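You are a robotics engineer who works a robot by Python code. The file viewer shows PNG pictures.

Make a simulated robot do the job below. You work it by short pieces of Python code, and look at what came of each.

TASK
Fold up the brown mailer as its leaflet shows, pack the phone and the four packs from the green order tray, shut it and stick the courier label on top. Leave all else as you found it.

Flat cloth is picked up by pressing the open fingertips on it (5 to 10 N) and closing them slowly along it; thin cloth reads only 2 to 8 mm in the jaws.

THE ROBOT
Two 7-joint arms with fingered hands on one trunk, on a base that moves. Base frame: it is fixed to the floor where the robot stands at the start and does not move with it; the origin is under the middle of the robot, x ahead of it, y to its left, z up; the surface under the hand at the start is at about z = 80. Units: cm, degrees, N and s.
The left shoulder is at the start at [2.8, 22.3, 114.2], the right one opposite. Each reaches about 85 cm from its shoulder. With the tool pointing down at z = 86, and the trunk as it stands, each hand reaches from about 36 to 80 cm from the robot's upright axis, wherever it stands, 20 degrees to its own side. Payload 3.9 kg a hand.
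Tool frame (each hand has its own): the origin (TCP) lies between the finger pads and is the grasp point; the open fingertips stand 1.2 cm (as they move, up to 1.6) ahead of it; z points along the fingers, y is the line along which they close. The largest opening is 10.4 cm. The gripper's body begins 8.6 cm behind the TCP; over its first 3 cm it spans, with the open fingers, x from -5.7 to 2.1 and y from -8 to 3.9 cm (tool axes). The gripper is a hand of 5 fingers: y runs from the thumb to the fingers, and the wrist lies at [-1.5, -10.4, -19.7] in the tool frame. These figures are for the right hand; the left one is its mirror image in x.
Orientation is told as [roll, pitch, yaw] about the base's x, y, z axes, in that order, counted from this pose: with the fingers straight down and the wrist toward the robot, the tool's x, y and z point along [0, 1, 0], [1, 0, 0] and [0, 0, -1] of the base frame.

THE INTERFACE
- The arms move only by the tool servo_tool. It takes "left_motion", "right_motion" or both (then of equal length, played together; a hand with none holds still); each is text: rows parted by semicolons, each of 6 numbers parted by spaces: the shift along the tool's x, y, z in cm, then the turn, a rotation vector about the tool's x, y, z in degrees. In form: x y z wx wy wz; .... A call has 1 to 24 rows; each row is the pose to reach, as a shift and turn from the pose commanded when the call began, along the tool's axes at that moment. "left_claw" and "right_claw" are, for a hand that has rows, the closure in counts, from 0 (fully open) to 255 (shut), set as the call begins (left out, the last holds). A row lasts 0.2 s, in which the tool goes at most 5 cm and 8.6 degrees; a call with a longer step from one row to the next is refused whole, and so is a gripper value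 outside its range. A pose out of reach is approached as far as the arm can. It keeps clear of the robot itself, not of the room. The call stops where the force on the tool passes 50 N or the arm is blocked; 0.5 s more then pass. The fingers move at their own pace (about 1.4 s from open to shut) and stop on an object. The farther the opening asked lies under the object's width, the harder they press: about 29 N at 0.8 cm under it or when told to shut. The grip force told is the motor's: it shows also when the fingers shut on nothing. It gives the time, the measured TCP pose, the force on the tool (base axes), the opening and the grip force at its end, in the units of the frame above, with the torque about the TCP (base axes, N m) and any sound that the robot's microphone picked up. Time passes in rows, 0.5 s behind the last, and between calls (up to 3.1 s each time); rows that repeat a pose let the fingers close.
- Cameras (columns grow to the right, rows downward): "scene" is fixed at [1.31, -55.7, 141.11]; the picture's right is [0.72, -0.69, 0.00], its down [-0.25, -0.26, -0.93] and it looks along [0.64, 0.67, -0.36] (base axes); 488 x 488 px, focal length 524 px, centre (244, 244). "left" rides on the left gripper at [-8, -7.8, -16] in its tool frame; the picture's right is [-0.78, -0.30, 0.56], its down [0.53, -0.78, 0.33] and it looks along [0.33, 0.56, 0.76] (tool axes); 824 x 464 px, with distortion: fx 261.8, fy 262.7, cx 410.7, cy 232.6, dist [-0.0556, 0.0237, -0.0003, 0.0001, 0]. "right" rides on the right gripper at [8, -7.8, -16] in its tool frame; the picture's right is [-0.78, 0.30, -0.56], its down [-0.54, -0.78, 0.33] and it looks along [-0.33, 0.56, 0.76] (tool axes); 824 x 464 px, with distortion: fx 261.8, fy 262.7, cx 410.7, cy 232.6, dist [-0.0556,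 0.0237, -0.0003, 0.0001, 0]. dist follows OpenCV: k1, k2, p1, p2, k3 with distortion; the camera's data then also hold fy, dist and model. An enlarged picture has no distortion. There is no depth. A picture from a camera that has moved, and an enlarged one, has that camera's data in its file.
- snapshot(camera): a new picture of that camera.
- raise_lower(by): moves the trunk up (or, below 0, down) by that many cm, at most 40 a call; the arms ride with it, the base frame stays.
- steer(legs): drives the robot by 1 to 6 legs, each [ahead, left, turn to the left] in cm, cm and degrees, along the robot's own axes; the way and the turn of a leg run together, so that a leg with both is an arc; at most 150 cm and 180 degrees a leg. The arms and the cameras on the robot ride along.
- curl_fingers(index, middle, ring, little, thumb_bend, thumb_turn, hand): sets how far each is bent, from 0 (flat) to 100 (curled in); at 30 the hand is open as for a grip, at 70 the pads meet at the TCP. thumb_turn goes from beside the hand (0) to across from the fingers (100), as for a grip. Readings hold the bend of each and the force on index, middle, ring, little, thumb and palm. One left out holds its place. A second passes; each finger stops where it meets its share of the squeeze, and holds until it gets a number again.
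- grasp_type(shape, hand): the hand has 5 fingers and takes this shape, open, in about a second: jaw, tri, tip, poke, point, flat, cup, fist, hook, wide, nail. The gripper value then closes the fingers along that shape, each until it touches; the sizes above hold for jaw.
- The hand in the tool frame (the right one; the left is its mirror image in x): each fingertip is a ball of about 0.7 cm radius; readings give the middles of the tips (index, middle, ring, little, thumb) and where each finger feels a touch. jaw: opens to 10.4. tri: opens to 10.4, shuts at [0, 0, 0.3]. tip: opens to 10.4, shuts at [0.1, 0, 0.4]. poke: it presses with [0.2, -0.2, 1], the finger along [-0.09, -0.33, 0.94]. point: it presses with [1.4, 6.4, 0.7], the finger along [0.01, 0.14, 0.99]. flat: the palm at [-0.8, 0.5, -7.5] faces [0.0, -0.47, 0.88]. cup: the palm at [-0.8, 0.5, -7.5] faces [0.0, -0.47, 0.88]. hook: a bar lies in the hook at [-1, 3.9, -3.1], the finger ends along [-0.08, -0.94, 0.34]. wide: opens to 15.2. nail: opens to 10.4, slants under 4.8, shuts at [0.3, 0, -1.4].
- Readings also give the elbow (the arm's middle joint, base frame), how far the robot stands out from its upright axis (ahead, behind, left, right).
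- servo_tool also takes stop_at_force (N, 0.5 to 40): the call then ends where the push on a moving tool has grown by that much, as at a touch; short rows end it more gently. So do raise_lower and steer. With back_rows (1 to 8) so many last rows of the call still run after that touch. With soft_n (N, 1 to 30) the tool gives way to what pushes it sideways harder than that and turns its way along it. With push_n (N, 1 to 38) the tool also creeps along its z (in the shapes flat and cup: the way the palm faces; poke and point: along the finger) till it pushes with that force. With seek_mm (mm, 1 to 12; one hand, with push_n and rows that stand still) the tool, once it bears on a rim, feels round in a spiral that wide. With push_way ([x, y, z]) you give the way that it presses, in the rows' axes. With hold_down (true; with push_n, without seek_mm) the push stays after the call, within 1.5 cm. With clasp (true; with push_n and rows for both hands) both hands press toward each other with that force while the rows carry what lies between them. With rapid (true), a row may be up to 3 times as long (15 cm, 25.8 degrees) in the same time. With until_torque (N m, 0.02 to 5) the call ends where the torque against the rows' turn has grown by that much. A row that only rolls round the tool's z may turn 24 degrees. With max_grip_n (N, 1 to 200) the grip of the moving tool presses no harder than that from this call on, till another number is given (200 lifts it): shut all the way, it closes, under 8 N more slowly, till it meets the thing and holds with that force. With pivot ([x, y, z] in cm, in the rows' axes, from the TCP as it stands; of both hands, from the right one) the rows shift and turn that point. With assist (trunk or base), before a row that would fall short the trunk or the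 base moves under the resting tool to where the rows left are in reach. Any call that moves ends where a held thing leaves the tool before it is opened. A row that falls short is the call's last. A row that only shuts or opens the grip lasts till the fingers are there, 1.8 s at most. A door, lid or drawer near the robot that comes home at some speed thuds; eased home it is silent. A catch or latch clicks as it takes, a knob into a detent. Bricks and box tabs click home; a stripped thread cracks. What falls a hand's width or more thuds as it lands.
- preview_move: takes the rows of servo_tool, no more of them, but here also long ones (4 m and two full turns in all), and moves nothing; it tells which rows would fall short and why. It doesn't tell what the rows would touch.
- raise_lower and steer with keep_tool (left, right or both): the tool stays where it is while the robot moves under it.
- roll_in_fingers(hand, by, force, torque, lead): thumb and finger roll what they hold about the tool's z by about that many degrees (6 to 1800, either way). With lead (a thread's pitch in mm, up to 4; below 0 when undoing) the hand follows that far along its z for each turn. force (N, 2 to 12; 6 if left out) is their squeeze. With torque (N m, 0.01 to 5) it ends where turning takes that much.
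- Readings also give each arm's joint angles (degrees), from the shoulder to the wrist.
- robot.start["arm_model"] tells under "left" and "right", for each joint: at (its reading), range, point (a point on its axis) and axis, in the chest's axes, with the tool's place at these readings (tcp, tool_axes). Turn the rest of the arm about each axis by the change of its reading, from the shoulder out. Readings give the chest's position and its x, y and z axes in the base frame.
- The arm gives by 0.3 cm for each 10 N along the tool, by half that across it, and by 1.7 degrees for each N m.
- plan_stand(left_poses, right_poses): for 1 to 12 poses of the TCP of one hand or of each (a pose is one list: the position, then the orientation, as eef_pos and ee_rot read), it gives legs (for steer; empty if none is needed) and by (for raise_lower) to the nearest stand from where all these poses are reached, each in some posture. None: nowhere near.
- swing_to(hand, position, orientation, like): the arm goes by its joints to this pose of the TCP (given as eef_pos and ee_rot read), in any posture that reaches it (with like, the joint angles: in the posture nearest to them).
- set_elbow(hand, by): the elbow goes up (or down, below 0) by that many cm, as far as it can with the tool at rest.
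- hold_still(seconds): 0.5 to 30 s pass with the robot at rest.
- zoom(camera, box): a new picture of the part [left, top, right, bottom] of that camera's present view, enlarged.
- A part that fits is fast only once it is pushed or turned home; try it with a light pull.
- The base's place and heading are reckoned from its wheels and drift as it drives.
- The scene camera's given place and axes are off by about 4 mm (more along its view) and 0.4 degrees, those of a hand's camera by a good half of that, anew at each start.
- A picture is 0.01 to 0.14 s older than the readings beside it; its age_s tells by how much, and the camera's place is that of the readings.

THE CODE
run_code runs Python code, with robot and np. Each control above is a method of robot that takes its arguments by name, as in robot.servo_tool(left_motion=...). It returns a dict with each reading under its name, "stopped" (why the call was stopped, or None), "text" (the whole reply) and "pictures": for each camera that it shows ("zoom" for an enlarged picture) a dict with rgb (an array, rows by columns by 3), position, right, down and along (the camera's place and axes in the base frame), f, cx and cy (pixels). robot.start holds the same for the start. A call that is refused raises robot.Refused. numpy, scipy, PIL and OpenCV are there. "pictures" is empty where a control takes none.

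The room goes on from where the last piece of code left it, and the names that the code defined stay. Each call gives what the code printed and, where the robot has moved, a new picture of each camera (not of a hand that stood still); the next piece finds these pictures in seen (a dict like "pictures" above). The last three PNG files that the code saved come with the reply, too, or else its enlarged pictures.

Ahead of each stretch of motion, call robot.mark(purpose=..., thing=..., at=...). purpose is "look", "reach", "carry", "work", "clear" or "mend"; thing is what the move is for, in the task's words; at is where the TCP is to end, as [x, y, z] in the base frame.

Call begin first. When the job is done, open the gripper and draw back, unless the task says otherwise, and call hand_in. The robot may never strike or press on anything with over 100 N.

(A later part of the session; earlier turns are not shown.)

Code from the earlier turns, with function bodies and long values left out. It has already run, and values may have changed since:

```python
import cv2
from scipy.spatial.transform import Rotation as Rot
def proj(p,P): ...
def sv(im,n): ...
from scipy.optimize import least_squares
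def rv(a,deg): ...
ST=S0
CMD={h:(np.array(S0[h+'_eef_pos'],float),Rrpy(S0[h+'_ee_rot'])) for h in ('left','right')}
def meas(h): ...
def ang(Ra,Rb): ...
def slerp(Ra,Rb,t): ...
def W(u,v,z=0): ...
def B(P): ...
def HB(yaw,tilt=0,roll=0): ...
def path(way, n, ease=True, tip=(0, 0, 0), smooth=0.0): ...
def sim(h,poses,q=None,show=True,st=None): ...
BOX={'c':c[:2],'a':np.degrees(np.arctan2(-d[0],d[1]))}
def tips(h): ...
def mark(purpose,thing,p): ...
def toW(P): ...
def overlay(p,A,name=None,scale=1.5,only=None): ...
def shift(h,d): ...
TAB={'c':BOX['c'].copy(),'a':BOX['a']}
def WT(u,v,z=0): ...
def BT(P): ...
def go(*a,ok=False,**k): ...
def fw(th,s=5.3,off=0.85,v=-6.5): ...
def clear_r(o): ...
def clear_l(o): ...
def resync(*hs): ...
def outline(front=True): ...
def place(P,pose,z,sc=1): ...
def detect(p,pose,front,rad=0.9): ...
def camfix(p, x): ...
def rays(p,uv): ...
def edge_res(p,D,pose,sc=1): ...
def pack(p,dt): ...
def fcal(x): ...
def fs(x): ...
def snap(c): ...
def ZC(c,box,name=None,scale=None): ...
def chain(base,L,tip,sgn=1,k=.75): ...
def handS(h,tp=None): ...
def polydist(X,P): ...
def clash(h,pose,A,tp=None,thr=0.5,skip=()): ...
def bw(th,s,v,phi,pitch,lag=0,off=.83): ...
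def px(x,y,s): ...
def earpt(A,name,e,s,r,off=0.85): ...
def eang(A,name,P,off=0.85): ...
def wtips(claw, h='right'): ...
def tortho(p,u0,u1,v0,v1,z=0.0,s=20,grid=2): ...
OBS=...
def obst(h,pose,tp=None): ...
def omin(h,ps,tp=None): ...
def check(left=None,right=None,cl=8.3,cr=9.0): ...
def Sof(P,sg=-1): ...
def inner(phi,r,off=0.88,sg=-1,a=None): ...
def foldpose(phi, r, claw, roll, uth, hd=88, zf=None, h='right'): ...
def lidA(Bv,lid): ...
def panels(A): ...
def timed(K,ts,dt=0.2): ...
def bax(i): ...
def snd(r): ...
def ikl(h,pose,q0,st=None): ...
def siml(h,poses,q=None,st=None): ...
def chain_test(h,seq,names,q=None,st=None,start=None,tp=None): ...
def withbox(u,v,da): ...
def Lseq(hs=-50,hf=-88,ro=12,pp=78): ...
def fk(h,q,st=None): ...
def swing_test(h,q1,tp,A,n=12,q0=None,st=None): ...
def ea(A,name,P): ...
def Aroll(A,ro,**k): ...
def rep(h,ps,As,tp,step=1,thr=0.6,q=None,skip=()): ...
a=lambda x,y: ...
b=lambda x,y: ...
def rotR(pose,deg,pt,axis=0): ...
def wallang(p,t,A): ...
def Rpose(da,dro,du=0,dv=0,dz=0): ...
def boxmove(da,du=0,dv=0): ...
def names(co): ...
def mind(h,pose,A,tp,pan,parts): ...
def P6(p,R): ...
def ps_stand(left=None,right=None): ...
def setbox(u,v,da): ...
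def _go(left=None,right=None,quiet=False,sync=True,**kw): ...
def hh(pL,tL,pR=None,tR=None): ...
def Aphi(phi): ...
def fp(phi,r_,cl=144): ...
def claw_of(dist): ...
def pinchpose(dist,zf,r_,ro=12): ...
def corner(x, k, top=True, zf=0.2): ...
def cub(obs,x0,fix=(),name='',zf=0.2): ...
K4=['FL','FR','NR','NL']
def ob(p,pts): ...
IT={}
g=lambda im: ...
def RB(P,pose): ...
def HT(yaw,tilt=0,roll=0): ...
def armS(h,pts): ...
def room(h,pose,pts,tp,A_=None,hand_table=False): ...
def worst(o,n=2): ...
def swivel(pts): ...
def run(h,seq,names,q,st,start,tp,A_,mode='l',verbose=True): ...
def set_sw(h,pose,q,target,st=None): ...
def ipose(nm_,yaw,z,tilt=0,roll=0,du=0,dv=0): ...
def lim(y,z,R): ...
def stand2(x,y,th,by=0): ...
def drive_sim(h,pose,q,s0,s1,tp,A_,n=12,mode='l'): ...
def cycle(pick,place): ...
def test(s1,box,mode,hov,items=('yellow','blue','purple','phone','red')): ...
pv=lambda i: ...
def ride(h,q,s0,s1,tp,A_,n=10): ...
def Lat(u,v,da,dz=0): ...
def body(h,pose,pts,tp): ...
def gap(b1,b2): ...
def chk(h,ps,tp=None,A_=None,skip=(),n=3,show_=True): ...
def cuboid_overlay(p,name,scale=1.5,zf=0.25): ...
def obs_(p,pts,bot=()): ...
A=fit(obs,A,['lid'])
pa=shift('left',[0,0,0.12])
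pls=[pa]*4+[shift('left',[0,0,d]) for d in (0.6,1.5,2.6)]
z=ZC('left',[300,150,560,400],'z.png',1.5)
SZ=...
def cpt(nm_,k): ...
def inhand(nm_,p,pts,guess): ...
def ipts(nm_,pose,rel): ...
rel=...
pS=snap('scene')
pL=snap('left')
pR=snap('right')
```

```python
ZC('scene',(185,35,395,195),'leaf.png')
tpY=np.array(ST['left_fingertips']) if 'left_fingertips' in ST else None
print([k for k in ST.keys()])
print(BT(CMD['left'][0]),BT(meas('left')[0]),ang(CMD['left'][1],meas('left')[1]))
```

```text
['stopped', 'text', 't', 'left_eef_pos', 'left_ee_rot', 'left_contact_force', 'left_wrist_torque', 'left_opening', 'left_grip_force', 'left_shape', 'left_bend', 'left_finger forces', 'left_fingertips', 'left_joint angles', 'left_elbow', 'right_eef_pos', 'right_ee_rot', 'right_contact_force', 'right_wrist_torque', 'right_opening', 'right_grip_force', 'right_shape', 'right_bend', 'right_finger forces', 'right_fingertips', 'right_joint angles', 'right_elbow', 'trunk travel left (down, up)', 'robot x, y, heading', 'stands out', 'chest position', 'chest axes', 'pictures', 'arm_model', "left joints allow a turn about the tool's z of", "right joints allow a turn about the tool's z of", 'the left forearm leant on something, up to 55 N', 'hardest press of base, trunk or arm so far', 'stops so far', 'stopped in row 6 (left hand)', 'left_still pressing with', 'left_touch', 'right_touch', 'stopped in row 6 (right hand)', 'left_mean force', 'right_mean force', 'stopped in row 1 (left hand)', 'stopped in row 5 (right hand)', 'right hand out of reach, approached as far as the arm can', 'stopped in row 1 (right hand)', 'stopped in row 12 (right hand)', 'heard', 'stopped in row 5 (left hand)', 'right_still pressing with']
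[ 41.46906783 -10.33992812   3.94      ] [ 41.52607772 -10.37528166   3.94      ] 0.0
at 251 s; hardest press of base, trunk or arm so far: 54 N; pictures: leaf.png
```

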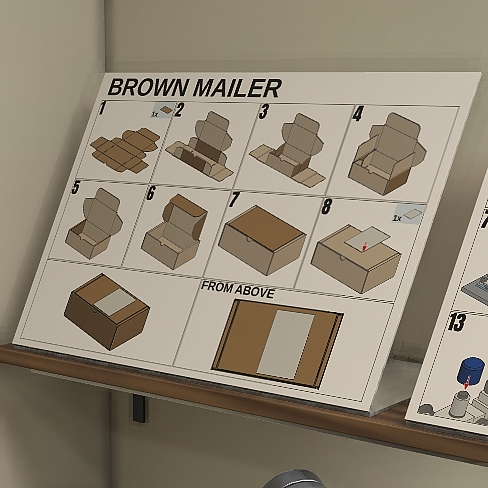

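```python
def item_clear(nm_,ps,rel,A_=None):
    A_=A if A_ is None else A_;o={}
    s=SZ[nm_];G=np.array([[x*s[0]/2,y*s[1]/2,z*s[2]/2] for x in np.linspace(-1,1,7) for y in np.linspace(-1,1,7) for z in(-1,1) if abs(x)==1 or abs(y)==1])
    for p,R in ps:
        X=(p+R@rel[0])+G@(R@rel[1]).T;Xb=B(X);Xt=BT(X)
        for k,Q in panels(A_).items():
            if k in('base','eFL','eFR','eBL','eBR','rL','rR'): continue
            o[k]=min(o.get(k,99),float(polydist(Xb,Q-[0,0,.07]).min()-.13))
        for k,(u0,u1,v0,v1,zz) in OBS.items():
            d=np.linalg.norm(np.maximum(0,np.maximum(np.array([u0,v0,-9])-Xt,Xt-np.array([u1,v1,zz]))),axis=1).min();o[k]=min(o.get(k,99),float(d))
    return worst(o,4)
print(OBS)
c0=CMD['left']
for yw in (60,):
    Rp=HB(yw);Pp=W(-0.7,0,0)
    way=[c0,(WT(34.5,-7,5.6),HT(8)),(WT(21,-6.5,10.2),HT(12)),(W(-1.5,2.5,10.2),HB(yw+4)),(W(-0.7,0,8.0),Rp),(W(-0.7,0,2.6),Rp)]
    ps=path(way,20,smooth=0.5)
    print(chk('left',ps,None,A,n=5));print(item_clear('yellow',ps,rel))
    print(B(ipts('yellow',ps[-1],rel)).round(1))
    for p,R in ps: print(BT(p).round(1),B(p).round(1))
```

```text
{'btray': (-3.3, 10, -62, -30.3, 2.5), 'btray2': (10, 28, -62, -30.3, 4.5), 'holder': (-13.7, -6.3, -58, -35.2, 3.3), 'printer': (29, 45, -35, -19, 9.5), 'htab': (-11.4, -8.9, -35.3, -33.3, 1.2), 'bin': (-41, -13, -85, -62.5, 17.5)}
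  chk left l [104  62 -86 135  56 -99  96] e0.0 sw 88 el [ 52  27 101] tuck/cam 1.0 SL/thumb 1.3 IL/thumb 1.4 IL/index 1.6 shelf/wrist 1.7
  chk left m [  83   59  -61  135   51 -108   89] e0.0 sw 76 el [52 26 95] tuck/cam 1.0 SL/thumb 1.3 IL/thumb 1.4 IL/index 1.6 shelf/wrist 1.7
(np.True_, np.float64(1.0132828320888891))
F 0.7 SL 1.3 IL 1.3 B 2.6
[[-1.2  5.7  1.7]
 [ 3.7  2.8  2.1]
 [-0.7 -4.8  2.3]
 [-5.7 -1.9  2. ]
 [-1.2  5.6  1.1]
 [ 3.7  2.7  1.4]
 [-0.7 -4.8  1.7]
 [-5.7 -1.9  1.3]]
[40.4 -9.8  4.2] [ 8.1 30.1  4.2]
[39.  -9.1  4.5] [ 6.9 29.3  4.5]
[37.4 -8.4  4.9] [ 5.4 28.3  4.9]
[35.5 -7.6  5.4] [ 3.8 27.1  5.4]
[33.5 -7.1  6. ] [ 2.3 25.6  6. ]
[31.2 -6.9  6.7] [ 0.9 23.8  6.7]
[28.8 -6.8  7.5] [-0.4 21.8  7.5]
[26.3 -6.7  8.4] [-1.8 19.7  8.4]
[23.7 -6.6  9.3] [-3.2 17.5  9.3]
[21.3 -7.   9.9] [-4.1 15.2  9.9]
[19.1 -8.4 10.2] [-4.  12.7 10.2]
[ 17.2 -10.3  10.2] [-3.4 10.  10.2]
[ 15.3 -12.2  10.2] [-2.7  7.5 10.2]
[ 13.5 -14.   10.2] [-2.1  5.  10.2]
[ 11.9 -15.6   9.8] [-1.5  2.8  9.8]
[ 10.8 -16.9   8.7] [-1.1  1.1  8.7]
[ 10.2 -17.5   7.1] [-0.8  0.3  7.1]
[ 10.  -17.7   5.4] [-0.7 -0.   5.4]
[ 10.  -17.7   3.9] [-0.7 -0.   3.9]
[ 10.  -17.7   2.6] [-0.7 -0.   2.6]
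at 251 s; hardest press of base, trunk or arm so far: 54 N; pictures: scene
```

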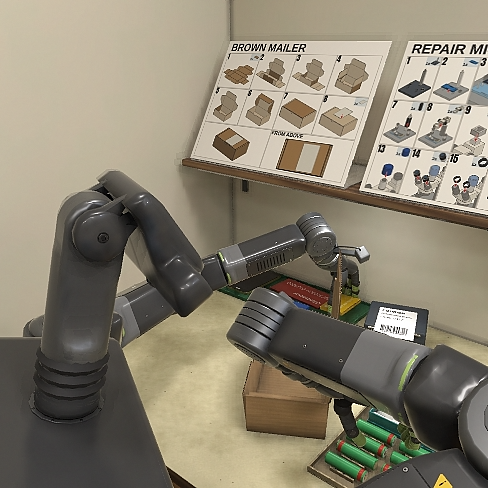

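```python
Rp=HB(62)
way=[c0,(WT(34.5,-6.5,5.6),HT(8)),(WT(21.5,-5.8,10.8),HT(12)),(W(-1.5,2.5,10.6),HB(66)),(W(-0.6,0,8.2),Rp),(W(-0.55,0,4.2),Rp)]
ps=path(way,18,smooth=0.5)
ok,c=chk('left',ps,None,A,n=5);print(item_clear('yellow',ps,rel))
if ok and c>0.7:
    mark('carry','yellow pack (spare battery)',W(-0.55,0,1.6))
    r=go(left=ps)
    pL=snap('left');im=overlay(pL,A,None,1.5)
    P=ipts('yellow',meas('left'),rel);uv=proj(pL,P[:4]);cv2.polylines(im,[np.round((uv+.5)*1.5-.5).astype(np.int32)],True,(255,0,255),1,cv2.LINE_AA);sv(im,'l.png')
```

```text
chk left l [ 109   61  -88  134   60 -100   98] e0.0 sw 89 el [ 52  26 102] shelf/wrist 1.7 tuck/cam 1.7 IL/index 2.0 SL/thumb 2.0 SL/index 2.2
  chk left m [  89   58  -65  134   55 -110   92] e0.0 sw 77 el [53 25 96] shelf/wrist 1.7 tuck/cam 1.7 IL/index 2.0 SL/thumb 2.0 SL/index 2.2
F 1.0 SL 1.7 IL 1.8 B 2.6
  [left off [ 0.08 -0.08 -0.05] 0.1 deg]
t 254.8 stopped=None
 L box[-0.44  0.02  4.15] rot[0.1, -0.1, 8.2] F[0.8, 0.0, -1.3] T[0.01, 0.01, -0.03] open 8.98 grip 14.1 ff[7.0, 3.2, 0.1, 0.0, 10.3, 0.1]
    q[  98   60  -76  134   57 -105   96] elbow[52.36, 25.83, 99.44]
 extra {'left_touch': [[-0.62, 4.55, 0.44], [1.08, 4.62, 0.46], None, None, [-0.06, -4.27, 0.37]], "left joints allow a turn about the tool's z of": [260.0, -80.0], 'hardest press of base, trunk or arm so far': '54 N', 'stops so far': 1}
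at 255 s; hardest press of base, trunk or arm so far: 54 N; pictures: scene, left, l.png
```

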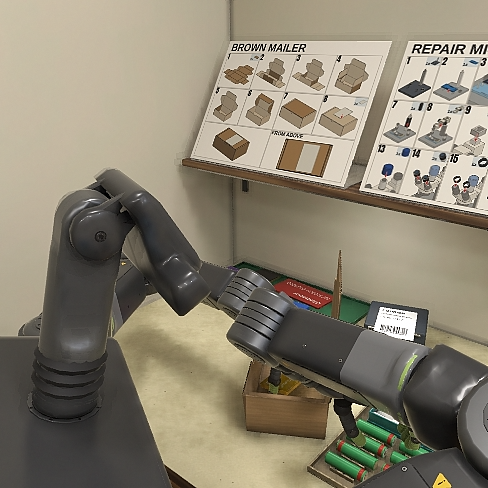

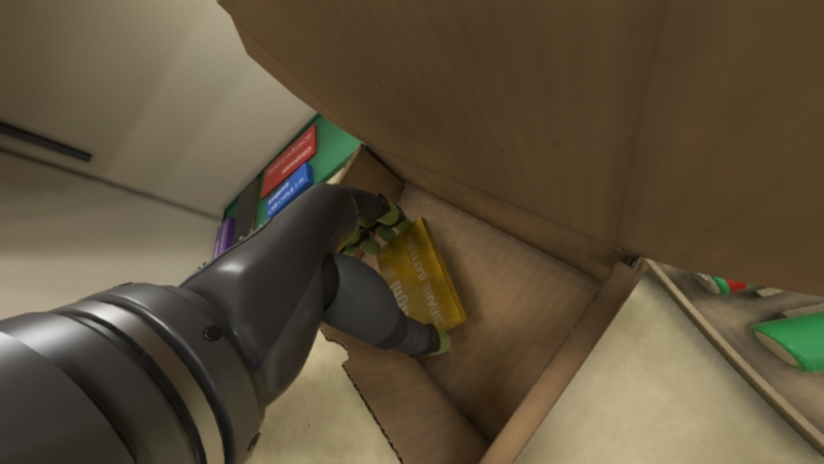

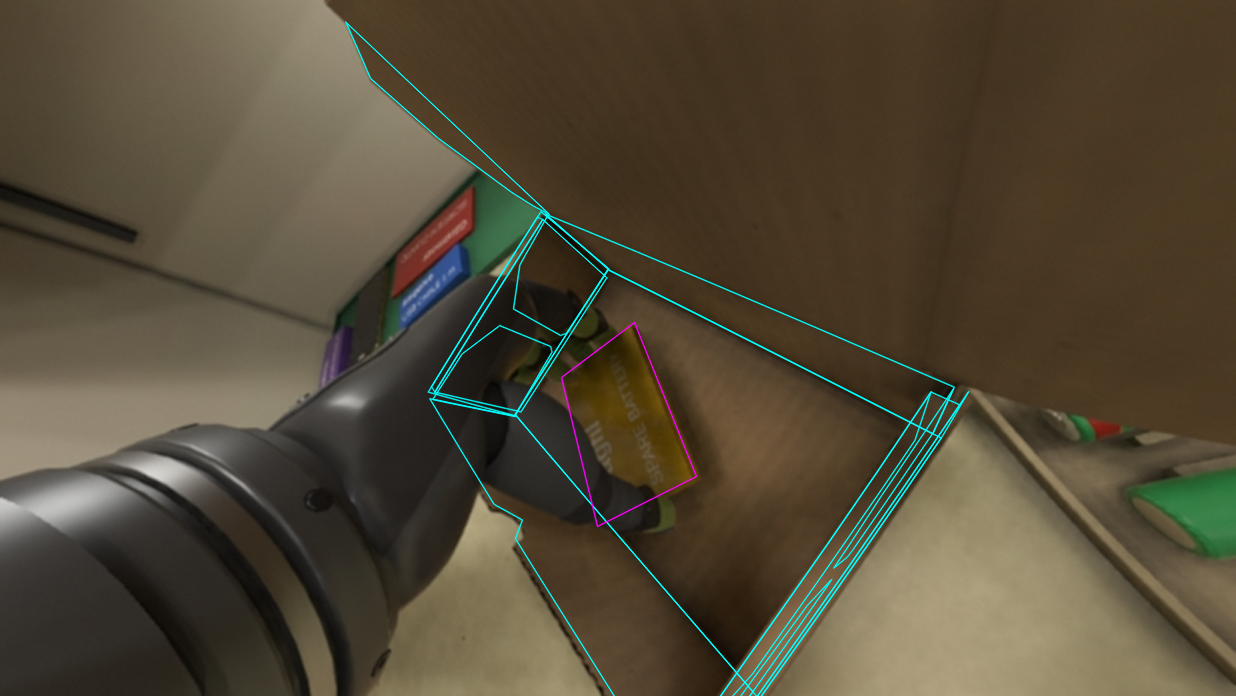

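```python
p0=CMD['left'][0];R_=CMD['left'][1]
z0=B(p0)[2]
ps=[(p0+[0,0,-d],R_) for d in (1.0,1.8,2.2,2.45,2.6,2.75,2.85)]
r=go(left=ps,stop_at_force=2.5)
print(B(ipts('yellow',meas('left'),rel)).round(2))
```

```text
[left resynced; off by [0.05 0.02 0.37]]
t 256.8 stopped=stopped in row 6 (left hand): the force on the tool changed by as much as was asked; the commanded pose now lies on the row's line, as far along as the tool got
 L box[-0.54  0.05  1.72] rot[0.0, -0.3, 8.2] F[0.1, -0.3, 0.4] T[0.03, -0.04, 0.02] open 9.04 grip 13.6 ff[7.3, 3.3, 0.7, 0.0, 10.4, 0.0]
    q[  97   61  -80  135   54 -102   97] elbow[52.33, 26.06, 98.79]
 extra {'left_touch': [[-0.72, 4.62, 0.42], [1.17, 4.6, 0.53], [2.67, 4.64, 0.62], None, [0.05, -4.19, 0.33]], "left joints allow a turn about the tool's z of": [260.0, -90.0], 'hardest press of base, trunk or arm so far': '54 N', 'stops so far': 1, 'stopped in row 6 (left hand)': "the force on the tool changed by as much as was asked; the commanded pose now lies on the row's line, as far along as the tool got"}
[[-1.26  5.71  0.89]
 [ 3.78  2.96  1.24]
 [-0.42 -4.73  1.44]
 [-5.47 -1.99  1.09]
 [-1.24  5.67  0.23]
 [ 3.8   2.93  0.58]
 [-0.4  -4.77  0.78]
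 [-5.44 -2.02  0.43]]
at 257 s; hardest press of base, trunk or arm so far: 54 N; pictures: scene, left
```

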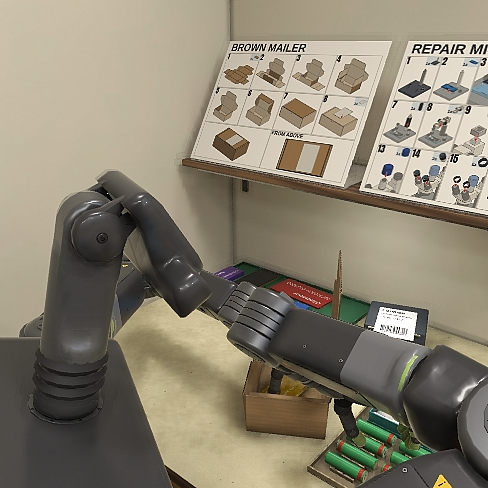

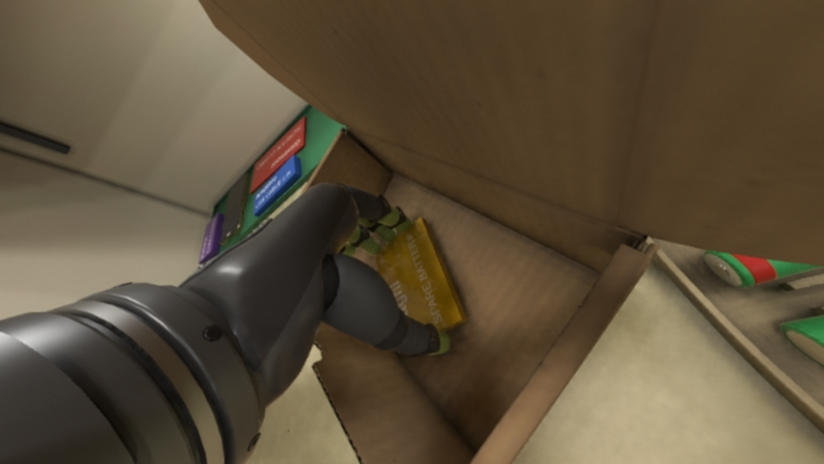

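```python
c0=CMD['left'];b0=B(c0[0])
tp66=wtips(70,'left')
for yw,ro in ((4,8),(8,8),(8,4),(12,8)):
    Rg=HT(yw,0,ro);Pg=WT(39.5,23.45,3.4)
    way=[c0,(W(-0.6,0.2,8.2),c0[1]),(W(-1.5,3,9.8),HB(68)),(WT(21,-4.5,9.6),HT(14)),(WT(31,12,6.2),HT(14,0,ro*0.6)),(WT(38,21.5,4.6),HT(yw+2,0,ro)),(Pg,Rg)]
    ps=path(way,22,smooth=0.5)
    print(yw,ro,chk('left',ps+[(WT(39.5,23.45,1.5),Rg)],tp66,A,n=6))
    print(BT(WT(39.5,23.45,1.5)+tp66@Rg.T).round(2))
```

```text
chk left l [106  72 -91  43  81 -54   2] e0.0 sw 90 el [ 48  31 101] lwall/elbow 1.3 IL/middle 1.3 SL/middle 1.5 IL/ring 1.6 F/thumb 1.7 shelf/wrist 1.8
  chk left m [ 97  72 -76  43  74 -57   1] e0.0 sw 82 el [48 31 99] IL/middle 1.3 lwall/elbow 1.4 SL/middle 1.5 IL/ring 1.6 F/thumb 1.7 shelf/wrist 1.8
4 8 (np.True_, np.float64(1.295743177805984))
[[45.81 23.29  1.41]
 [45.69 25.    1.52]
 [45.67 26.62  2.16]
 [45.2  27.84  4.24]
 [33.15 22.99  1.58]]
  chk left l [106  72 -92  44  77 -55   8] e0.0 sw 90 el [ 48  31 101] lwall/elbow 1.3 IL/middle 1.3 SL/middle 1.5 IL/ring 1.6 shelf/wrist 1.7 F/thumb 1.7
  chk left m [ 97  71 -76  44  71 -58   7] e0.0 sw 82 el [48 31 99] IL/middle 1.3 lwall/elbow 1.4 SL/middle 1.5 IL/ring 1.6 shelf/wrist 1.7 F/thumb 1.7
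8 8 (np.True_, np.float64(1.295743177805984))
[[45.8  23.73  1.41]
 [45.56 25.43  1.52]
 [45.43 27.05  2.16]
 [44.88 28.23  4.24]
 [33.2  22.55  1.58]]
  chk left l [106  72 -91  42  83 -54   5] e0.0 sw 89 el [ 48  31 101] lwall/elbow 1.0 IL/middle 1.3 SL/middle 1.5 IL/ring 1.6 F/thumb 1.7 shelf/wrist 1.8
  chk left m [ 97  71 -76  42  76 -57   4] e0.0 sw 81 el [48 31 99] lwall/elbow 1.1 IL/middle 1.3 SL/middle 1.5 IL/ring 1.6 F/thumb 1.7 shelf/wrist 1.8
8 4 (np.True_, np.float64(1.026331329446772))
[[45.8  23.73  1.45]
 [45.56 25.42  1.44]
 [45.43 27.09  1.96]
 [44.86 28.41  3.96]
 [33.2  22.55  1.58]]
  chk left l [106  71 -92  44  74 -56  14] e0.0 sw 90 el [ 49  31 101] lwall/elbow 1.3 IL/middle 1.3 SL/middle 1.5 IL/ring 1.6 shelf/wrist 1.6 F/thumb 1.7
  chk left m [ 97  71 -77  44  68 -59  13] e0.0 sw 82 el [49 30 99] IL/middle 1.3 lwall/elbow 1.4 SL/middle 1.5 IL/ring 1.6 shelf/wrist 1.6 F/thumb 1.7
12 8 (np.True_, np.float64(1.295743177805984))
[[45.77 24.17  1.41]
 [45.41 25.84  1.52]
 [45.17 27.45  2.16]
 [44.53 28.59  4.24]
 [33.28 22.11  1.58]]
at 257 s; hardest press of base, trunk or arm so far: 54 N; pictures: scene
```

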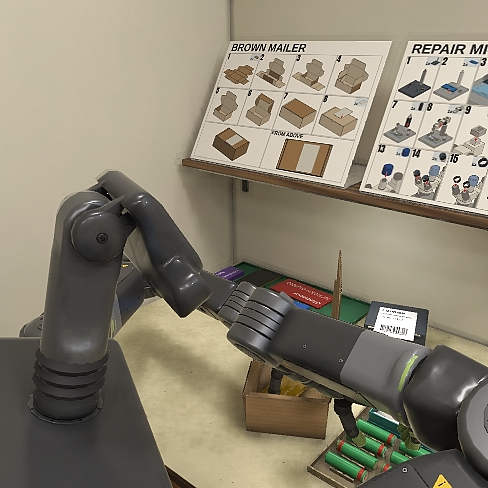

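```python
def prof(h,ps,tp=None,keys=('lwall','shelf'),A_=None):
    ol=siml(h,ps);om=sim(h,ps,show=False)
    for p,l,m in zip(ps,ol,om):
        s=''
        for x in (l,m):
            o=room(h,p,x[2],tp,A_);s+=' | sw %d '%swivel(x[2])+' '.join('%s %.1f'%(k,v) for k,v in o.items() if k.split('/')[0] in keys)
        print(BT(p[0]).round(1),s)
yw,ro=6,8
Rg=HT(yw,0,ro);Pg=WT(39.5,23.6,3.4)
way=[c0,(W(-0.6,0.2,8.2),c0[1]),(W(-1.5,3,9.8),HB(68)),(WT(21,-4.5,9.6),HT(14)),(WT(31,12,6.2),HT(14,0,ro*0.6)),(WT(38,21.5,4.6),HT(yw+2,0,ro)),(Pg,Rg)]
ps=path(way,22,smooth=0.5);prof('left',ps,tp66)
```

```text
[ 10.1 -17.8   3.2]  | sw 85 lwall/elbow 11.0 shelf/elbow 21.8 | sw 85 lwall/elbow 11.1 shelf/elbow 22.0
[ 10.2 -17.8   5.1]  | sw 86 lwall/elbow 11.0 shelf/elbow 21.3 | sw 84 lwall/elbow 11.2 shelf/elbow 21.6
[ 10.4 -17.6   7. ]  | sw 86 lwall/elbow 10.9 shelf/elbow 21.0 | sw 83 lwall/elbow 11.1 shelf/elbow 21.3
[ 11.1 -16.7   8.7]  | sw 87 lwall/elbow 10.5 shelf/palm 19.8 | sw 82 lwall/elbow 10.9 shelf/palm 19.8
[ 12.5 -15.    9.6]  | sw 87 lwall/elbow 9.5 shelf/palm 18.2 | sw 82 lwall/elbow 10.0 shelf/palm 18.2
[ 14.2 -12.9   9.8]  | sw 86 lwall/elbow 7.8 shelf/palm 16.8 | sw 81 lwall/elbow 8.3 shelf/palm 16.8
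[ 16.1 -10.6   9.7]  | sw 86 lwall/elbow 6.2 shelf/palm 15.6 | sw 81 lwall/elbow 6.6 shelf/palm 15.6
[18.  -8.2  9.7]  | sw 85 lwall/elbow 5.0 shelf/palm 14.5 | sw 80 lwall/elbow 5.3 shelf/palm 14.5
[20.  -5.6  9.6]  | sw 84 lwall/elbow 3.9 shelf/palm 13.4 | sw 80 lwall/elbow 4.2 shelf/palm 13.4
[21.9 -3.   9.3]  | sw 83 lwall/elbow 3.0 shelf/cam 12.1 | sw 80 lwall/elbow 3.3 shelf/cam 12.1
[23.6 -0.2  8.7]  | sw 83 lwall/elbow 2.3 shelf/wrist 10.5 | sw 80 lwall/elbow 2.4 shelf/wrist 10.5
[25.3  2.6  8.1]  | sw 83 lwall/elbow 1.8 shelf/wrist 9.0 | sw 81 lwall/elbow 1.9 shelf/wrist 9.0
[27.   5.4  7.6]  | sw 83 lwall/elbow 1.4 shelf/wrist 7.4 | sw 81 lwall/elbow 1.5 shelf/wrist 7.4
[28.6  8.1  7. ]  | sw 84 lwall/elbow 1.3 shelf/wrist 6.1 | sw 81 lwall/elbow 1.4 shelf/wrist 6.1
[30.2 10.7  6.5]  | sw 84 lwall/elbow 1.3 shelf/wrist 4.8 | sw 82 lwall/elbow 1.4 shelf/wrist 4.8
[31.9 13.1  6. ]  | sw 84 lwall/elbow 1.6 shelf/wrist 3.7 | sw 82 lwall/elbow 1.6 shelf/wrist 3.7
[33.5 15.4  5.6]  | sw 85 lwall/elbow 2.0 shelf/wrist 2.8 | sw 82 lwall/elbow 2.1 shelf/wrist 2.8
[35.1 17.5  5.3]  | sw 85 lwall/elbow 2.6 shelf/wrist 2.1 | sw 81 lwall/elbow 2.7 shelf/wrist 2.1
[36.5 19.4  5. ]  | sw 86 lwall/elbow 3.3 shelf/wrist 1.7 | sw 81 lwall/elbow 3.4 shelf/wrist 1.7
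[37.7 21.1  4.5]  | sw 86 lwall/elbow 4.2 shelf/wrist 1.8 | sw 80 lwall/elbow 4.3 shelf/wrist 1.8
[38.7 22.5  4. ]  | sw 87 lwall/little 3.4 shelf/wrist 2.1 | sw 80 lwall/little 3.4 shelf/wrist 2.1
[39.5 23.6  3.4]  | sw 87 lwall/little 2.4 shelf/wrist 2.7 | sw 79 lwall/little 2.4 shelf/wrist 2.7
at 257 s; hardest press of base, trunk or arm so far: 54 N; pictures: none, as the robot has not moved
```

```python
Rg=HT(6,0,8);Pg=WT(39.5,23.6,3.4)
way=[c0,(W(-0.6,0.2,8.2),c0[1]),(W(-1.5,2.5,9.8),HB(70)),(WT(21,-5.5,9.6),HT(20)),(WT(31.5,9.5,6.0),HT(22,0,6)),(WT(38,21.0,4.4),HT(10,0,8)),(Pg,Rg)]
ps=path(way,22,smooth=0.5);prof('left',ps[8:],tp66)
ok,c=chk('left',ps,tp66,A,n=5)
if ok and c>1.0:
    mark('clear','yellow pack (spare battery)',W(-0.6,0.2,8.2))
    r=go(left=[c0,c0]+ps[:4],left_claw=70)
    pL1=snap('left');overlay(pL1,A,'l1.png',1.5)
    mark('reach','purple pack',Pg)
    r=go(left=ps[4:])
    pL=snap('left');cuboid_overlay(pL,'l.png')
```

```text
[19.8 -6.8  9.6]  | sw 81 lwall/elbow 5.6 shelf/cam 13.1 | sw 80 lwall/elbow 5.6 shelf/cam 13.1
[21.9 -4.2  9.3]  | sw 81 lwall/elbow 4.7 shelf/cam 11.0 | sw 80 lwall/elbow 4.8 shelf/cam 11.0
[23.9 -1.4  8.6]  | sw 81 lwall/elbow 4.0 shelf/cam 9.5 | sw 81 lwall/elbow 4.0 shelf/cam 9.5
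[25.8  1.3  8. ]  | sw 81 lwall/elbow 3.5 shelf/wrist 8.2 | sw 81 lwall/elbow 3.5 shelf/wrist 8.2
[27.7  4.   7.3]  | sw 82 lwall/elbow 3.3 shelf/wrist 6.4 | sw 81 lwall/elbow 3.3 shelf/wrist 6.4
[29.5  6.7  6.7]  | sw 82 lwall/elbow 3.2 shelf/wrist 4.9 | sw 82 lwall/elbow 3.2 shelf/wrist 4.9
[31.3  9.3  6.1]  | sw 82 lwall/elbow 3.4 shelf/wrist 3.6 | sw 82 lwall/elbow 3.4 shelf/wrist 3.6
[32.9 11.9  5.7]  | sw 82 lwall/elbow 3.2 shelf/wrist 2.8 | sw 82 lwall/elbow 3.2 shelf/wrist 2.8
[34.3 14.4  5.3]  | sw 82 lwall/elbow 3.2 shelf/wrist 2.3 | sw 82 lwall/elbow 3.3 shelf/wrist 2.3
[35.6 16.7  5. ]  | sw 82 lwall/elbow 3.5 shelf/wrist 1.9 | sw 82 lwall/elbow 3.5 shelf/wrist 1.9
[36.8 18.9  4.7]  | sw 82 lwall/elbow 3.9 shelf/wrist 1.8 | sw 81 lwall/elbow 3.9 shelf/wrist 1.8
[37.9 20.7  4.3]  | sw 81 lwall/elbow 4.6 shelf/wrist 1.9 | sw 81 lwall/elbow 4.6 shelf/wrist 1.9
[38.8 22.3  3.9]  | sw 81 lwall/little 3.5 shelf/wrist 2.2 | sw 80 lwall/little 3.5 shelf/wrist 2.2
[39.5 23.6  3.4]  | sw 80 lwall/little 2.4 shelf/wrist 2.7 | sw 79 lwall/little 2.4 shelf/wrist 2.7
  chk left l [111  71 -95  43  80 -56   4] e0.0 sw 89 el [ 48  31 102] SL/thumb 1.3 F/thumb 1.4 SL/middle 1.5 IL/middle 1.6 tuck/cam 1.6
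  chk left m [100  71 -76  43  71 -60   3] e0.0 sw 80 el [ 49  31 100] SL/thumb 1.3 F/thumb 1.4 SL/middle 1.5 IL/middle 1.6 tuck/cam 1.6
  [left off [ 0.1  -0.08  0.19] 0.3 deg]
t 259.6 stopped=None
 L box[-0.81  1.08  8.85] rot[-0.1, -0.2, 10.7] F[-1.2, 1.1, -0.2] T[0.02, 0.0, -0.01] open 10.66 grip 0.1 ff[0.0, 0.1, 0.1, 0.0, 0.0, 0.0]
    q[ 106   60  -74  131   65 -109   94] elbow[52.66, 25.5, 101.7]
 extra {"left joints allow a turn about the tool's z of": [250.0, -100.0], 'hardest press of base, trunk or arm so far': '54 N', 'stops so far': 1}
  [left off [ 0.22 -0.09 -0.17] 0.4 deg]
t 263.8 stopped=None
 L box[-20.73  46.71   3.23] rot[8.2, 0.2, 11.5] F[-0.3, 0.1, -1.6] T[0.01, -0.02, -0.01] open 10.66 grip 0.0 ff[0.1, 0.1, 0.0, 0.0, 0.1, 0.1]
    q[103  71 -81  43  73 -60   4] elbow[48.42, 30.41, 100.26]
 extra {"left joints allow a turn about the tool's z of": [20.0, -70.0], 'hardest press of base, trunk or arm so far': '54 N', 'stops so far': 1}
at 264 s; hardest press of base, trunk or arm so far: 54 N; pictures: scene, left, l1.png, l.png
```

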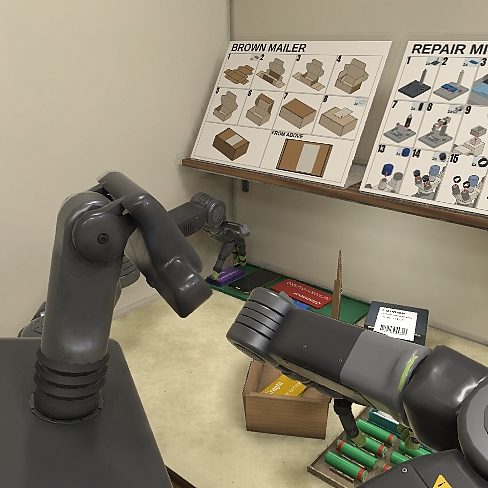

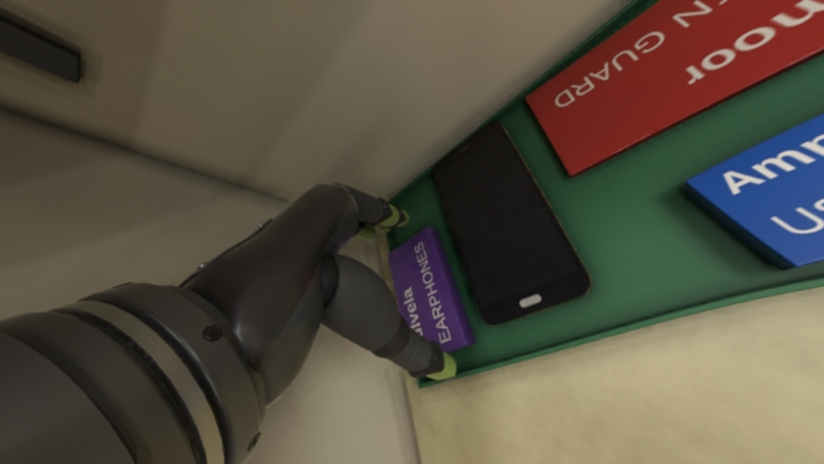

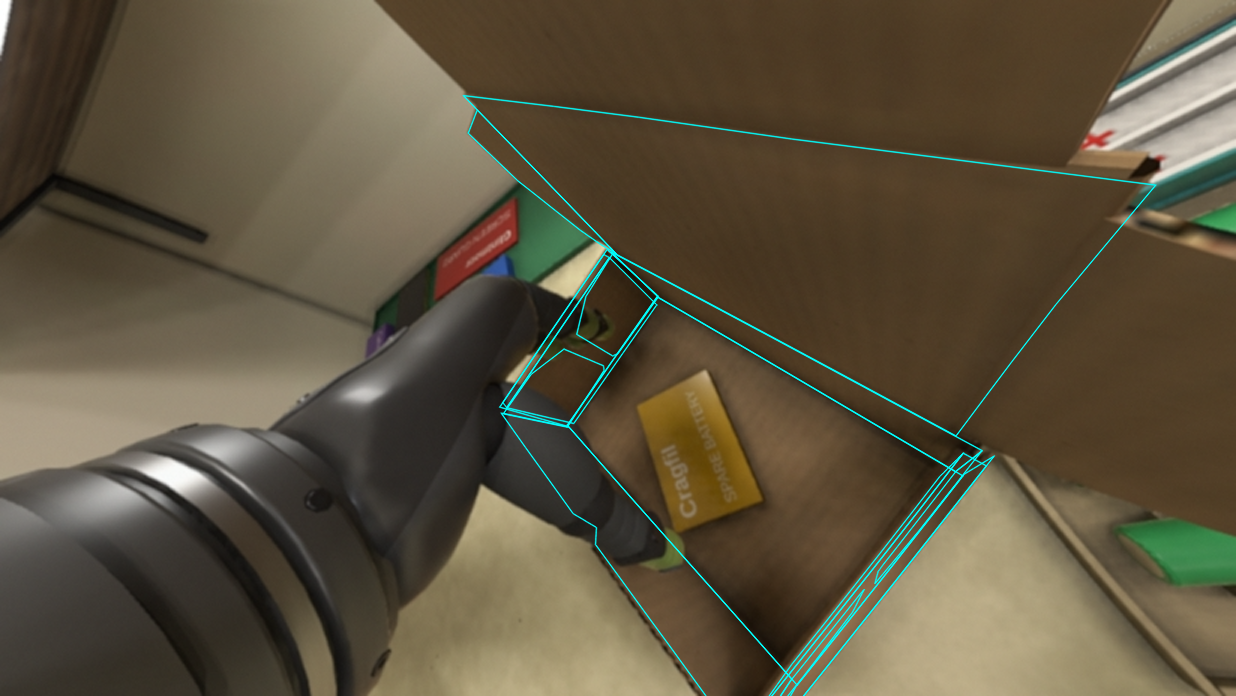

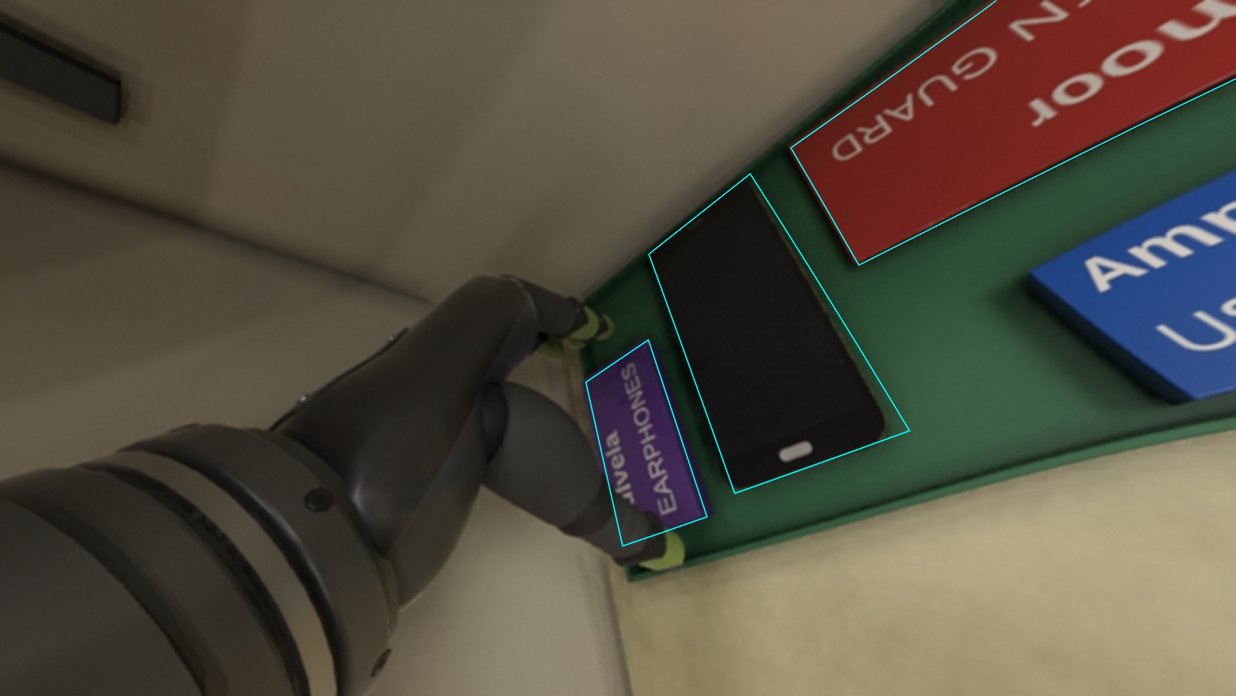

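```python
print(BT(tips('left')).round(2),ST['left_fingertips'],BT(meas('left')[0]))
zL=ZC('left',(350,180,610,400),'z.png')
im=tortho(zL,30,48,16,30,z=1.5,s=45,grid=1);sv(im,'o.png')
zS=ZC('scene',(190,230,280,310),'zs.png')
print(zL['rgb'].shape,zS['rgb'].shape)
```

```text
[[45.4  23.6   2.83]
 [45.76 25.2   3.13]
 [45.66 26.91  3.73]
 [45.34 28.1   5.94]
 [33.57 22.82  3.23]] [[-0.56, 5.67, 0.3], [1.02, 6.2, 0.23], [2.8, 6.28, -0.12], [4.32, 6.09, -2.14], [0.0, -6.18, 0.02]] [39.71106546 23.49194927  3.23      ]
(460, 824, 3) (488, 488, 3)
at 264 s; hardest press of base, trunk or arm so far: 54 N; pictures: z.png, o.png, zs.png
```

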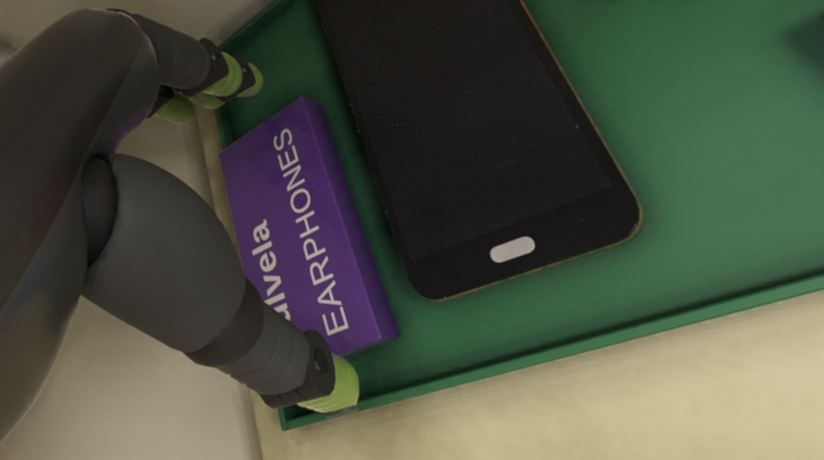

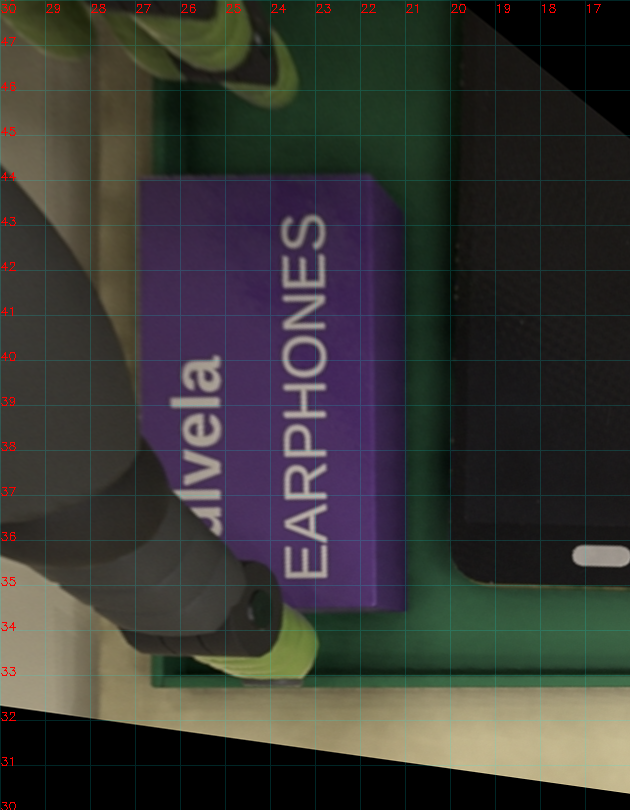

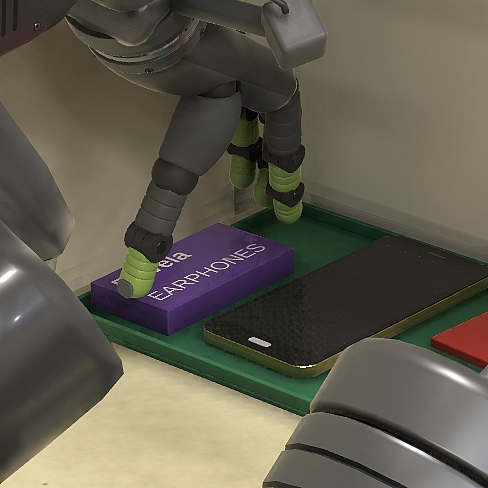

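```python
IT['purple']=np.array([39.32,24.3,0.3,9.55,5.15,1.5]) if isinstance(IT['purple'],np.ndarray) else type(IT['purple'])([39.32,24.3,0.3,9.55,5.15,1.5])
SZ['purple']=(9.55,5.15,1.27)
off=meas('left')[0]-CMD['left'][0];print(off)
tp=np.array(ST['left_fingertips'])
Rg=HT(3,0,5);Pg=WT(39.8,24.05,0)-off*[1,1,0]
print(BT(Pg+off*[1,1,0]+[0,0,1.3]+tp@Rg.T).round(2))
ps=[((CMD['left'][0]+Pg+[0,0,2.9])/2,slerp(CMD['left'][1],Rg,.5))]+[(Pg+[0,0,z],Rg) for z in (2.7,2.2,1.85,1.6,1.4,1.25,1.15)]
ok,c=chk('left',ps,None,None,n=4)
if ok:
    mark('reach','purple pack',Pg+[0,0,1.3])
    r=go(left=ps,stop_at_force=3)
    print(BT(tips('left')).round(2),BT(meas('left')[0]))
    zL=ZC('left',(350,180,610,400),'z.png');zS=ZC('scene',(190,230,280,310),'zs.png')
```

```text
[ 0.22005025 -0.08832596 -0.17      ]
[[45.49 23.82  0.95]
 [45.94 25.41  1.16]
 [45.93 27.15  1.66]
 [45.67 28.48  3.81]
 [33.63 23.73  1.28]]
  chk left l [ 99  71 -79  38  81 -56  -5] e0.0 sw 83 el [49 31 99] lwall/little 2.0 shelf/wrist 2.9 bwall/middleM 3.8 table/ring 11.3
  chk left m [ 99  71 -79  38  81 -56  -5] e0.0 sw 83 el [49 31 99] lwall/little 2.0 shelf/wrist 2.9 bwall/middleM 3.8 table/ring 11.3
  [left resynced; off by [0.19 0.01 0.49]]
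t 265.7 stopped=stopped in row 7 (left hand): the force on the tool changed by as much as was asked; the commanded pose now lies on the row's line, as far along as the tool got
 L box[-21.26  47.11   1.64] rot[5.0, 0.4, 8.4] F[-0.2, 0.2, 0.9] T[0.0, 0.0, -0.02] open 11.00 grip 0.0 ff[0.0, 0.1, 0.1, 0.0, 0.4, 0.0]
    q[100  70 -78  37  80 -57  -5] elbow[48.95, 30.35, 99.79]
 extra {'left_touch': [None, None, None, None, [-0.43, -6.94, 0.62]], "left joints allow a turn about the tool's z of": [10.0, -70.0], 'hardest press of base, trunk or arm so far': '54 N', 'stops so far': 1, 'stopped in row 7 (left hand)': "the force on the tool changed by as much as was asked; the commanded pose now lies on the row's line, as far along as the tool got"}
[[45.47 23.93  1.25]
 [45.91 25.52  1.46]
 [45.9  27.27  1.96]
 [45.65 28.6   4.11]
 [33.49 23.82  1.78]] [39.78129128 24.14827871  1.64      ]
at 266 s; hardest press of base, trunk or arm so far: 54 N; pictures: scene, left, z.png, zs.png
```

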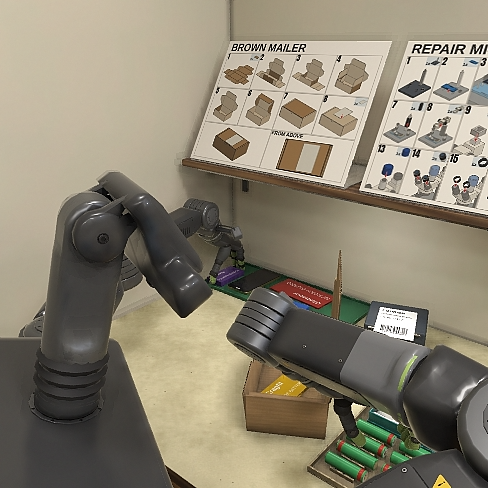

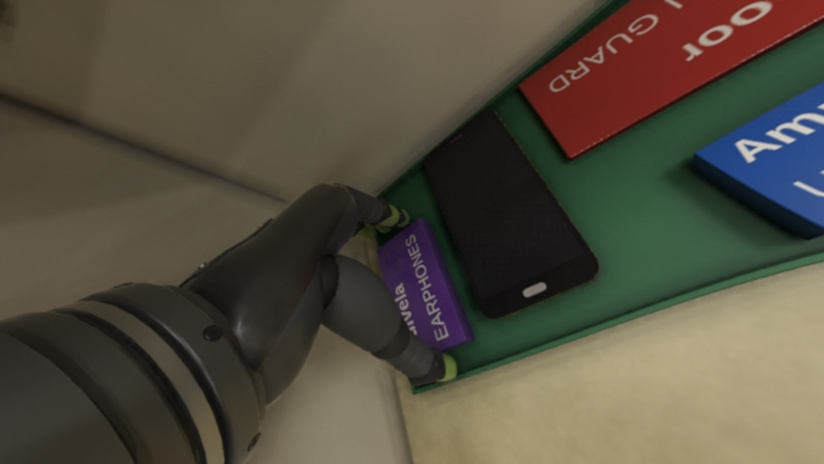

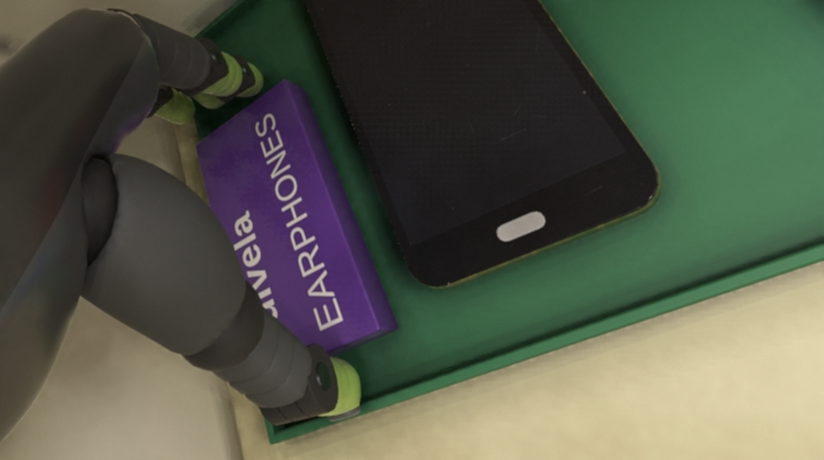

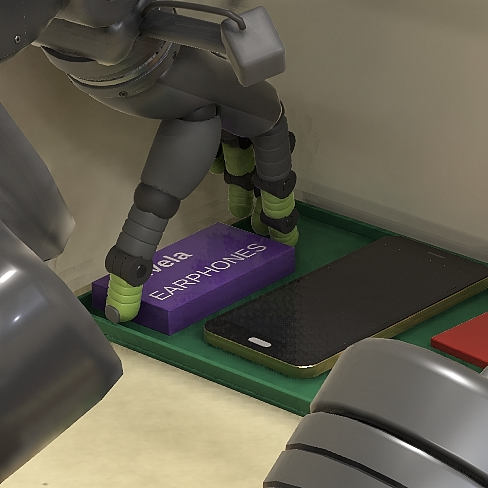

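```python
p0,R_=CMD['left']
r=go(left=[(p0+[0,0,d],R_) for d in (0.03,0.0,-0.15,-0.3,-0.38)],left_claw=92,stop_at_force=3)
print(BT(tips('left')).round(2))
tz=BT(tips('left'))[:,2]
if tz[4]<1.35:
    p0,R_=CMD['left'];dz=0.08 if r['stopped'] else 0
    r=go(left=[(p0+[0,0,dz],R_)]*3,left_claw=255,max_grip_n=14,ok=True)
    print(BT(tips('left')).round(2))
    if 9.0<r['left_opening']<10.1:
        mark('carry','purple pack (earphones)',W(-0.8,0,2.2))
        p0,R_=CMD['left']
        r=go(left=[(p0+[0,0,0.5],R_),(p0+WT(0,-0.1,1.4)-WT(0,0,0),R_),(p0+WT(-0.3,-0.6,2.5)-WT(0,0,0),R_)],ok=True)
zL=ZC('left',(350,180,610,400),'z.png');zS=ZC('scene',(190,230,280,310),'zs.png')
```

```text
[left resynced; off by [ 0.16 -0.07  0.17]]
t 267.9 stopped=stopped in row 5 (left hand): the force on the tool changed by as much as was asked; the commanded pose now lies on the row's line, as far along as the tool got
 L box[-21.11  47.2    1.43] rot[5.0, 0.3, 8.3] F[0.0, 0.8, 0.9] T[-0.02, 0.05, 0.0] open 9.77 grip 1.1 ff[0.8, 0.1, 0.4, 0.0, 1.6, 0.1]
    q[100  70 -78  37  80 -57  -5] elbow[48.59, 30.08, 99.91]
 extra {'left_touch': [[-0.64, 4.62, -0.33], None, [2.7, 4.63, -0.07], None, [-0.1, -4.97, -0.21]], "left joints allow a turn about the tool's z of": [10.0, -70.0], 'hardest press of base, trunk or arm so far': '54 N', 'stops so far': 1, 'stopped in row 5 (left hand)': "the force on the tool changed by as much as was asked; the commanded pose now lies on the row's line, as far along as the tool got"}
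[[45.16 23.83  0.93]
 [45.32 25.51  1.12]
 [45.06 27.13  1.67]
 [44.72 28.49  3.26]
 [34.13 23.68  1.23]]
  [left off [-0.16  0.09  0.07] 0.1 deg]
t 268.9 stopped=None
 L box[-21.28  47.12   1.58] rot[5.1, 0.4, 8.3] F[-0.6, 0.2, 0.5] T[0.04, 0.09, 0.04] open 9.16 grip 14.2 ff[7.5, 2.9, 2.0, 0.0, 12.6, 0.0]
    q[100  70 -78  38  80 -57  -5] elbow[48.59, 30.08, 99.91]
 extra {'left_mean force': [-0.27, 0.3, 1.62], 'left_touch': [[-0.53, 4.7, 0.04], [1.1, 4.7, 0.37], [2.64, 4.8, -0.01], None, [-0.11, -4.88, -0.01]], 'right_mean force': [0.33, -0.06, -0.01], "left joints allow a turn about the tool's z of": [10.0, -70.0], 'hardest press of base, trunk or arm so far': '54 N', 'stops so far': 1}
[[45.01 23.94  1.07]
 [45.06 25.55  1.26]
 [44.91 27.23  1.81]
 [44.36 28.59  3.34]
 [34.31 23.8   1.33]]
  [left off [-0.2  -0.07 -0.02] 0.2 deg]
t 270.0 stopped=None
 L box[-20.81  46.44   3.99] rot[4.9, 0.2, 8.4] F[0.0, 0.5, 0.6] T[-0.01, -0.01, 0.01] open 9.28 grip 14.0 ff[7.5, 2.8, 1.9, 0.0, 11.9, 0.0]
    q[103  72 -77  41  77 -61  -3] elbow[48.16, 30.62, 100.64]
 extra {'left_touch': [[-0.58, 4.7, 0.11], [1.18, 4.63, 0.47], [2.68, 4.82, 0.11], None, [-0.11, -4.72, -0.11]], "left joints allow a turn about the tool's z of": [20.0, -70.0], 'hardest press of base, trunk or arm so far': '54 N', 'stops so far': 1}
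at 270 s; hardest press of base, trunk or arm so far: 54 N; pictures: scene, left, z.png, zs.png
```

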